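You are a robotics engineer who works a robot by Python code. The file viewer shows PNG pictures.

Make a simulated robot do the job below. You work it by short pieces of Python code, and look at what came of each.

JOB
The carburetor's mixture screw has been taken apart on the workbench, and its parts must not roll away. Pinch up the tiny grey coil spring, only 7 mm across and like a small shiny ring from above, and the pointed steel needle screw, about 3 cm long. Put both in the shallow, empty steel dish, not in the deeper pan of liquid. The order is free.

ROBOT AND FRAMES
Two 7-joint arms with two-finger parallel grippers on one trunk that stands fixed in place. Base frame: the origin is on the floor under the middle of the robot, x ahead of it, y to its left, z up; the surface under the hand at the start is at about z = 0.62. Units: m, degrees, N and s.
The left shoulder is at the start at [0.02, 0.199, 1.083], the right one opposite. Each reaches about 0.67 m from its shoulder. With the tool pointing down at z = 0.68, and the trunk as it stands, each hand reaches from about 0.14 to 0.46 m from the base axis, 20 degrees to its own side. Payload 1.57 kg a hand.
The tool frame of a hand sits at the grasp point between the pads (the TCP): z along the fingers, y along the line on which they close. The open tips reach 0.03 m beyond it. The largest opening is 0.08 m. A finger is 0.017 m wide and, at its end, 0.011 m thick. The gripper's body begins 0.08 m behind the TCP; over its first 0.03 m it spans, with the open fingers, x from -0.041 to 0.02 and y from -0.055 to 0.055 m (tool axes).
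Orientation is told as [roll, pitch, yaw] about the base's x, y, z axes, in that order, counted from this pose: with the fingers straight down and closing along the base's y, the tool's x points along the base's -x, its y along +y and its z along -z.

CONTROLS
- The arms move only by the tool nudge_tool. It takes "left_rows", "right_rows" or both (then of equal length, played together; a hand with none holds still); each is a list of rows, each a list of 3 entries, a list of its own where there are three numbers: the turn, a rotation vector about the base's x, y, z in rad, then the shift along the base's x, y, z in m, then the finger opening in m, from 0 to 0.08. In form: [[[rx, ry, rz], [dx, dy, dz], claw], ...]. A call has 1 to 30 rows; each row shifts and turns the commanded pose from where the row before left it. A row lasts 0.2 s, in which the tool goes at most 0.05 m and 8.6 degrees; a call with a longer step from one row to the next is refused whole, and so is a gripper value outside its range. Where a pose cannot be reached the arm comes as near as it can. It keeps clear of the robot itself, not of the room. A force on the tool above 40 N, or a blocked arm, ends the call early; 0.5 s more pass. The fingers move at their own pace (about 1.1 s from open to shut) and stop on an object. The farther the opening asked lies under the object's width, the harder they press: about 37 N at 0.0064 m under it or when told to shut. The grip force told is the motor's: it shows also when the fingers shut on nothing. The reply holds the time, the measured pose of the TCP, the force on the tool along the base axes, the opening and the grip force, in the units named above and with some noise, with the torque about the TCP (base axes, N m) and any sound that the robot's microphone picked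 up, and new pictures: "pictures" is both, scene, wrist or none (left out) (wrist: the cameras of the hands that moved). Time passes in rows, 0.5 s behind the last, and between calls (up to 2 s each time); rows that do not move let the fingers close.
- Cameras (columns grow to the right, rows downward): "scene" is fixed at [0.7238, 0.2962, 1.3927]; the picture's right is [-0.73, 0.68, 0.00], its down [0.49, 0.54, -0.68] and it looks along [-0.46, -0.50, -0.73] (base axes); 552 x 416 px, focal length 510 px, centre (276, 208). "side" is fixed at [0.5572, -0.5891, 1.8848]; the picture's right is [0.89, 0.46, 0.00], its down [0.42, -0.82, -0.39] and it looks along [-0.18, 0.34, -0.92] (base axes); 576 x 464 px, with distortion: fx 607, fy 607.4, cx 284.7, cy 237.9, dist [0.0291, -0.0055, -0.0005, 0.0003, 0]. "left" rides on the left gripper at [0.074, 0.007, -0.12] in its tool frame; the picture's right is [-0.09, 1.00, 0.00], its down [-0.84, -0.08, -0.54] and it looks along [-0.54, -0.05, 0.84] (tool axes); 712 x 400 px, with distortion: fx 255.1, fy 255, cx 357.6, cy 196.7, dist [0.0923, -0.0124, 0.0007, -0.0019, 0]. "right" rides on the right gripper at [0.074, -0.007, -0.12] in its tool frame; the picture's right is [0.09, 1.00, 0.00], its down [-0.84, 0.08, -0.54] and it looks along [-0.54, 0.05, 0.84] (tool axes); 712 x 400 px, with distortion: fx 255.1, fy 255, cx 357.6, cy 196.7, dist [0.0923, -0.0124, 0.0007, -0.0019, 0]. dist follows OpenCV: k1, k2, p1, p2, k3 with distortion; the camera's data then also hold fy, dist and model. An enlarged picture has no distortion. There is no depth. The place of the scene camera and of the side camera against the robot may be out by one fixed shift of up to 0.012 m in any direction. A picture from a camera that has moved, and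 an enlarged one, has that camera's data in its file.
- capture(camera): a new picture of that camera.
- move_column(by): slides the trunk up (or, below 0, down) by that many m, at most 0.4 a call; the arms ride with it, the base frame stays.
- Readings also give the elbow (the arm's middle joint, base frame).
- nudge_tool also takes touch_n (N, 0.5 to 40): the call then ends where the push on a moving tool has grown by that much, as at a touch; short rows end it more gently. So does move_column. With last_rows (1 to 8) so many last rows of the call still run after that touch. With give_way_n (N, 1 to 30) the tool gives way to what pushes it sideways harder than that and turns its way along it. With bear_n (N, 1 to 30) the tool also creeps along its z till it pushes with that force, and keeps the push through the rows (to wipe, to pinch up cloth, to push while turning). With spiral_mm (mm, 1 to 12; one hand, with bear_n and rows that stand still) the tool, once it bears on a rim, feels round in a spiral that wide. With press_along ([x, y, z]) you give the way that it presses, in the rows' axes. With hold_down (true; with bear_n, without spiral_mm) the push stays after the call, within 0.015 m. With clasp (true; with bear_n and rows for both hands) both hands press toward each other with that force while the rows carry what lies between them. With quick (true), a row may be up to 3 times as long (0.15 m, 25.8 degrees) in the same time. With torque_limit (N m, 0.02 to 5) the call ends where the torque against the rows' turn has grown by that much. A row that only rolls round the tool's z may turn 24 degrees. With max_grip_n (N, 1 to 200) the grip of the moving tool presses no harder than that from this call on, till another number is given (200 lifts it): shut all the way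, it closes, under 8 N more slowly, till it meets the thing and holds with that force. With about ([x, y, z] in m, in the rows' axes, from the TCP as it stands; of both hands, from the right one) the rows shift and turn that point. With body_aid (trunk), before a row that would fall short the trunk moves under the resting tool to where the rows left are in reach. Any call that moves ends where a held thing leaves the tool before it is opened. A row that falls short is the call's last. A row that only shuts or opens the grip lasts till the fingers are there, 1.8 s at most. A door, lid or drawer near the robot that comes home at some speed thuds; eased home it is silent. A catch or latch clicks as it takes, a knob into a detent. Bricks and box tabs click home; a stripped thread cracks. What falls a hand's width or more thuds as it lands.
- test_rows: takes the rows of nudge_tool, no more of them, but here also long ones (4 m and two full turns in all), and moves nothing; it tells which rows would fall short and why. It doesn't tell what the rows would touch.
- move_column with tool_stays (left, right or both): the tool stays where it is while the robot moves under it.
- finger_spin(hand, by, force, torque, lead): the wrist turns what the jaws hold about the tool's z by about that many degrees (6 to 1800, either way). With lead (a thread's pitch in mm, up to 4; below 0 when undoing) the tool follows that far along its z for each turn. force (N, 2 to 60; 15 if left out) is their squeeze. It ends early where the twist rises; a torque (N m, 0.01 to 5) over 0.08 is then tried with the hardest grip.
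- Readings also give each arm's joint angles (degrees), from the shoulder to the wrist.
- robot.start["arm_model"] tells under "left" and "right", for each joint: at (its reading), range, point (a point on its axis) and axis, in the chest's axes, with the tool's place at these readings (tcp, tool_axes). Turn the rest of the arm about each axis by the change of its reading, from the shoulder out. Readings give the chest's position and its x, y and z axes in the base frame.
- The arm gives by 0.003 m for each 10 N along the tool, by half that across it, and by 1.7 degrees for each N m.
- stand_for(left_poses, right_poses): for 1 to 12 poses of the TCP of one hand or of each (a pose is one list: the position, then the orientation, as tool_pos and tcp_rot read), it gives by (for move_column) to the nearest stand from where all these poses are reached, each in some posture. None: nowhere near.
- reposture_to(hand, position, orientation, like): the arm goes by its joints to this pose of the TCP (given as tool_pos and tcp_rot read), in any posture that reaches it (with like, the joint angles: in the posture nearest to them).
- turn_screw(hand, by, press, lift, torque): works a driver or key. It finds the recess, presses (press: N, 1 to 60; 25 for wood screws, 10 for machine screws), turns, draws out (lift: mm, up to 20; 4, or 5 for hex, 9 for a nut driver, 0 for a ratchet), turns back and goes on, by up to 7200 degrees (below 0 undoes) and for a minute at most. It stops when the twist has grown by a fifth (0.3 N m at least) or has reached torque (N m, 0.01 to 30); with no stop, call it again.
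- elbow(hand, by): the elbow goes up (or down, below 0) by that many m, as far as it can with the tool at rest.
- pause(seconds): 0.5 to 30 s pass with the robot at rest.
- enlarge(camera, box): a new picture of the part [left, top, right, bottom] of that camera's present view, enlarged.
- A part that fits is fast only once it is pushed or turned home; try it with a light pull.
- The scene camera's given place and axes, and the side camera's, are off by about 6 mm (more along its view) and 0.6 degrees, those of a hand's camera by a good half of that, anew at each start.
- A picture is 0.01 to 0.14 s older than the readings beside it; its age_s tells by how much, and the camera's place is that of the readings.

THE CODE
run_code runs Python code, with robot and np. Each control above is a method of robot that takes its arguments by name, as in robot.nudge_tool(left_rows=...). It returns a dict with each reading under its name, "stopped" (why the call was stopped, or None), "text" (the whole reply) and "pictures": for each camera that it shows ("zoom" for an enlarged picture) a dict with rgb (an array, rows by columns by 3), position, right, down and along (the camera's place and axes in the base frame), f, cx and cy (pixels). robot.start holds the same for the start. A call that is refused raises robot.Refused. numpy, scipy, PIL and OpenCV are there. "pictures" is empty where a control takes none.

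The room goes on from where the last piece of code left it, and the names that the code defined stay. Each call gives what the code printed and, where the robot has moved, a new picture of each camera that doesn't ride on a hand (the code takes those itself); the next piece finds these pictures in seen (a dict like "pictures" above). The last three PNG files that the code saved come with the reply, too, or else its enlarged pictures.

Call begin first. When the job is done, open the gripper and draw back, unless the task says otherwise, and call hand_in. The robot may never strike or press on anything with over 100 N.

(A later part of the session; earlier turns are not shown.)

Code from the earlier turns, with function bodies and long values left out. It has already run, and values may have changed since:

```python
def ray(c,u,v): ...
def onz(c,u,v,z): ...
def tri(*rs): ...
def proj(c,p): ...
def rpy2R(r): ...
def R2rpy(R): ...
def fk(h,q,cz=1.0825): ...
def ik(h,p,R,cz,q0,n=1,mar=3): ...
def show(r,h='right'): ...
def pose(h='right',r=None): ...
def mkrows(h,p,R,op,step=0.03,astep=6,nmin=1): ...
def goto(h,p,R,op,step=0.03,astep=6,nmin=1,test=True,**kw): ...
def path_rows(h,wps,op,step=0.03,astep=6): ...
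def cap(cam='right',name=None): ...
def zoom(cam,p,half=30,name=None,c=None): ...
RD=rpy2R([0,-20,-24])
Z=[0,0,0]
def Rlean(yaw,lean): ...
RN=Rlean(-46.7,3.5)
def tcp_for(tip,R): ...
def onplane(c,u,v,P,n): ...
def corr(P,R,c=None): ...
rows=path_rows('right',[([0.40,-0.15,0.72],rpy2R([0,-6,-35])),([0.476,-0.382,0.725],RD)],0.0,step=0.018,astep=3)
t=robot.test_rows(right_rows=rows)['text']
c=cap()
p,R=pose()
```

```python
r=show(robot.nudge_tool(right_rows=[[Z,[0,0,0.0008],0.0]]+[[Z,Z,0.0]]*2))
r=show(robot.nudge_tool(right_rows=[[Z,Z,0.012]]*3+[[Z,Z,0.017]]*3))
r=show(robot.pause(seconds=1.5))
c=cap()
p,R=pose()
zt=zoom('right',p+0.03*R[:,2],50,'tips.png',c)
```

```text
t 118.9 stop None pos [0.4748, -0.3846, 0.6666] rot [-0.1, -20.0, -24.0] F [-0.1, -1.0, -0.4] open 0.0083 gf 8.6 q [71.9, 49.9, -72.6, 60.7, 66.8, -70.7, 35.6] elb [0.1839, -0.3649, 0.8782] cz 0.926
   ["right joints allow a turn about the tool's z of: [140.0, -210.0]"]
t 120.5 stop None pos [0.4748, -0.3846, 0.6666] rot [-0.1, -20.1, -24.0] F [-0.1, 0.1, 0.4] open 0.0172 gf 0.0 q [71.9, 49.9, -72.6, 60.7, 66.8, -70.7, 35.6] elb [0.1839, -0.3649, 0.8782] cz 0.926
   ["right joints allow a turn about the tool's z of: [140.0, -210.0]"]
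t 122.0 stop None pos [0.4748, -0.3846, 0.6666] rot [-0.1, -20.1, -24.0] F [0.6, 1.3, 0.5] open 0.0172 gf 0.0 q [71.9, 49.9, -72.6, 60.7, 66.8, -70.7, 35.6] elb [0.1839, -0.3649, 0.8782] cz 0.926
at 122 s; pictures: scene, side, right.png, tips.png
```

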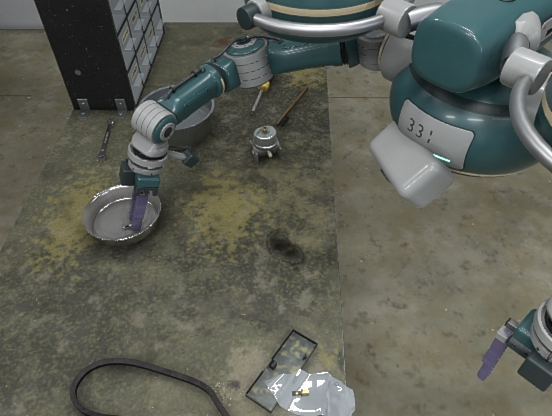

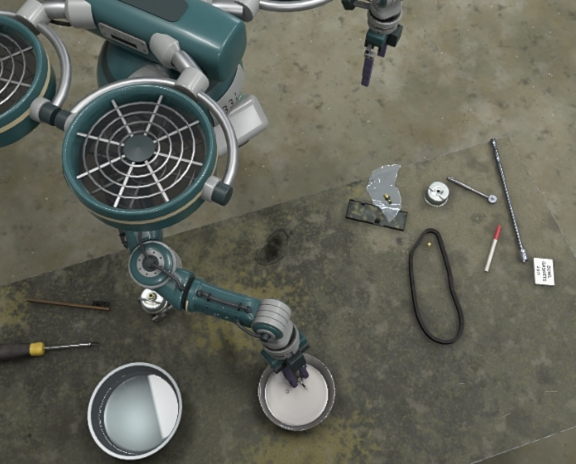

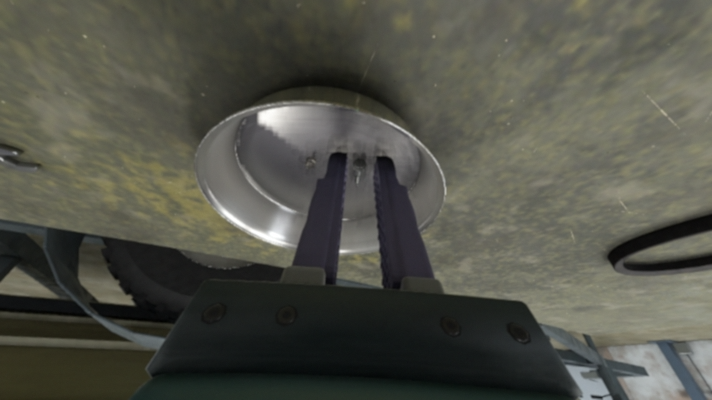

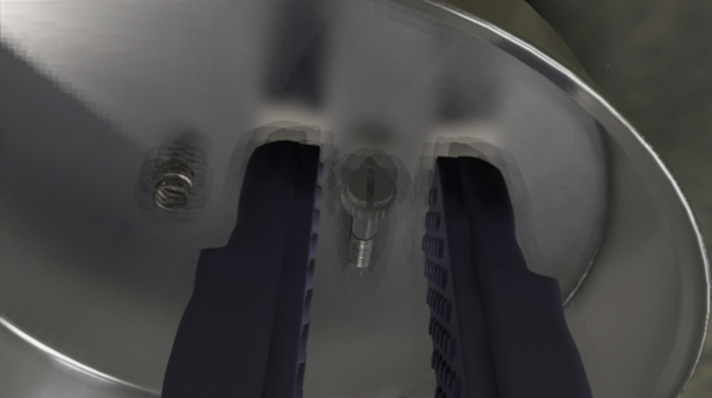

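```python
p,R=pose()
r=goto('right',[p[0],p[1],0.745],RD,0.017,step=0.008,test=False)
rows=path_rows('right',[([0.34,-0.22,0.78],rpy2R([0,-5,-10]))],0.08,step=0.025,astep=4)
t=robot.test_rows(right_rows=rows)['text'];print(t)
if 'every row' in t:
    r=show(robot.nudge_tool(right_rows=rows,max_grip_n=200))
    r=show(robot.move_column(by=0.12))
r=show(robot.pause(seconds=3))
robot.enlarge(camera='side',box=[247,351,347,431])
robot.enlarge(camera='scene',box=[73,175,173,250])
robot.enlarge(camera='side',box=[330,150,430,240])
```

```text
t 124.4 stop None pos [0.4739, -0.3827, 0.7441] rot [0.3, -19.6, -24.0] F [0.2, -0.5, -0.7] open 0.0172 gf 0.1 q [81.3, 50.7, -69.4, 62.8, 67.9, -83.3, 33.8] elb [0.1901, -0.3692, 0.9068] cz 0.926
   ["right joints allow a turn about the tool's z of: [140.0, -200.0]"]
every row is in reach
t 127.4 stop None pos [0.3398, -0.2209, 0.7795] rot [-0.2, -5.3, -10.0] F [0.4, -0.4, -0.1] open 0.0794 gf 0.1 q [73.0, 49.1, -52.5, 109.4, 81.8, -114.6, 63.8] elb [0.1873, -0.3676, 0.891] cz 0.9261
   ["right joints allow a turn about the tool's z of: [100.0, -20.0]"]
t 129.4 stop None pos [0.3394, -0.2207, 0.8995] rot [-0.1, -5.2, -10.2] F [-0.1, 0.1, 0.1] open 0.0794 gf 0.1 q [71.5, 48.7, -50.8, 109.5, 80.9, -115.3, 63.5] elb [0.1911, -0.364, 1.0094] cz 1.0476
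t 132.4 stop None pos [0.3416, -0.221, 0.9012] rot [-0.1, -5.2, -10.2] F [-0.2, -0.2, 1.3] open 0.0794 gf 0.0 q [71.6, 48.7, -50.8, 109.4, 81.0, -115.4, 63.5] elb [0.1917, -0.3678, 1.0059] cz 1.0476
at 132 s; pictures: scene, side, 224_zoom.png, 225_zoom.png, 226_zoom.png
```

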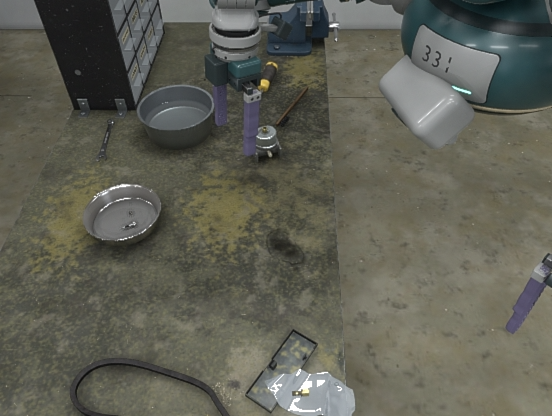

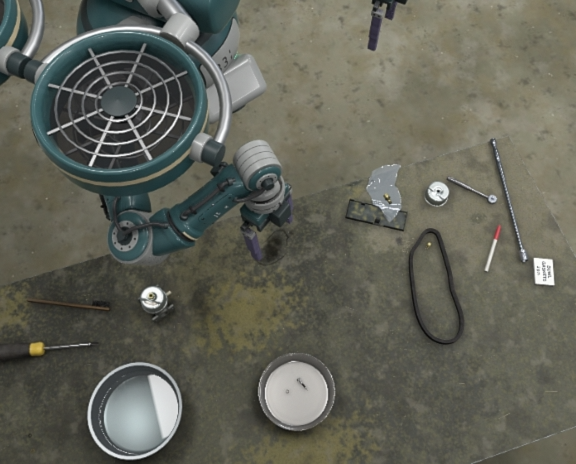

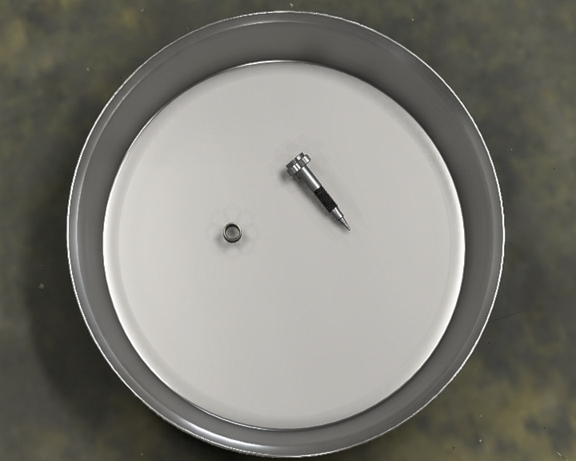

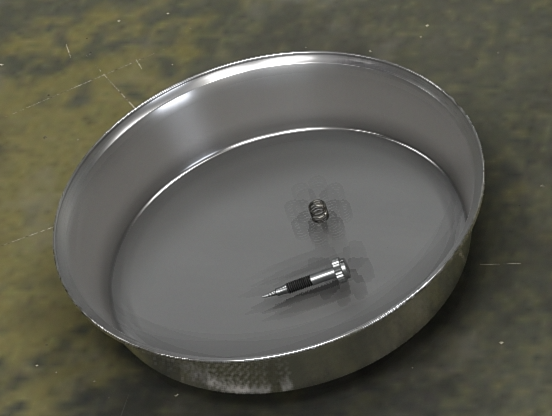

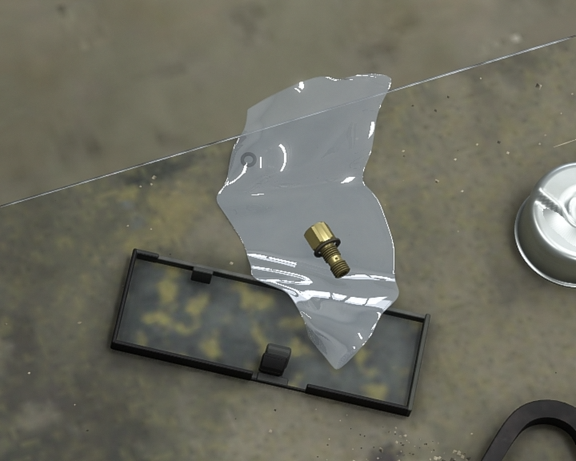

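Request:
hand_in()

```text
Handed in.
```

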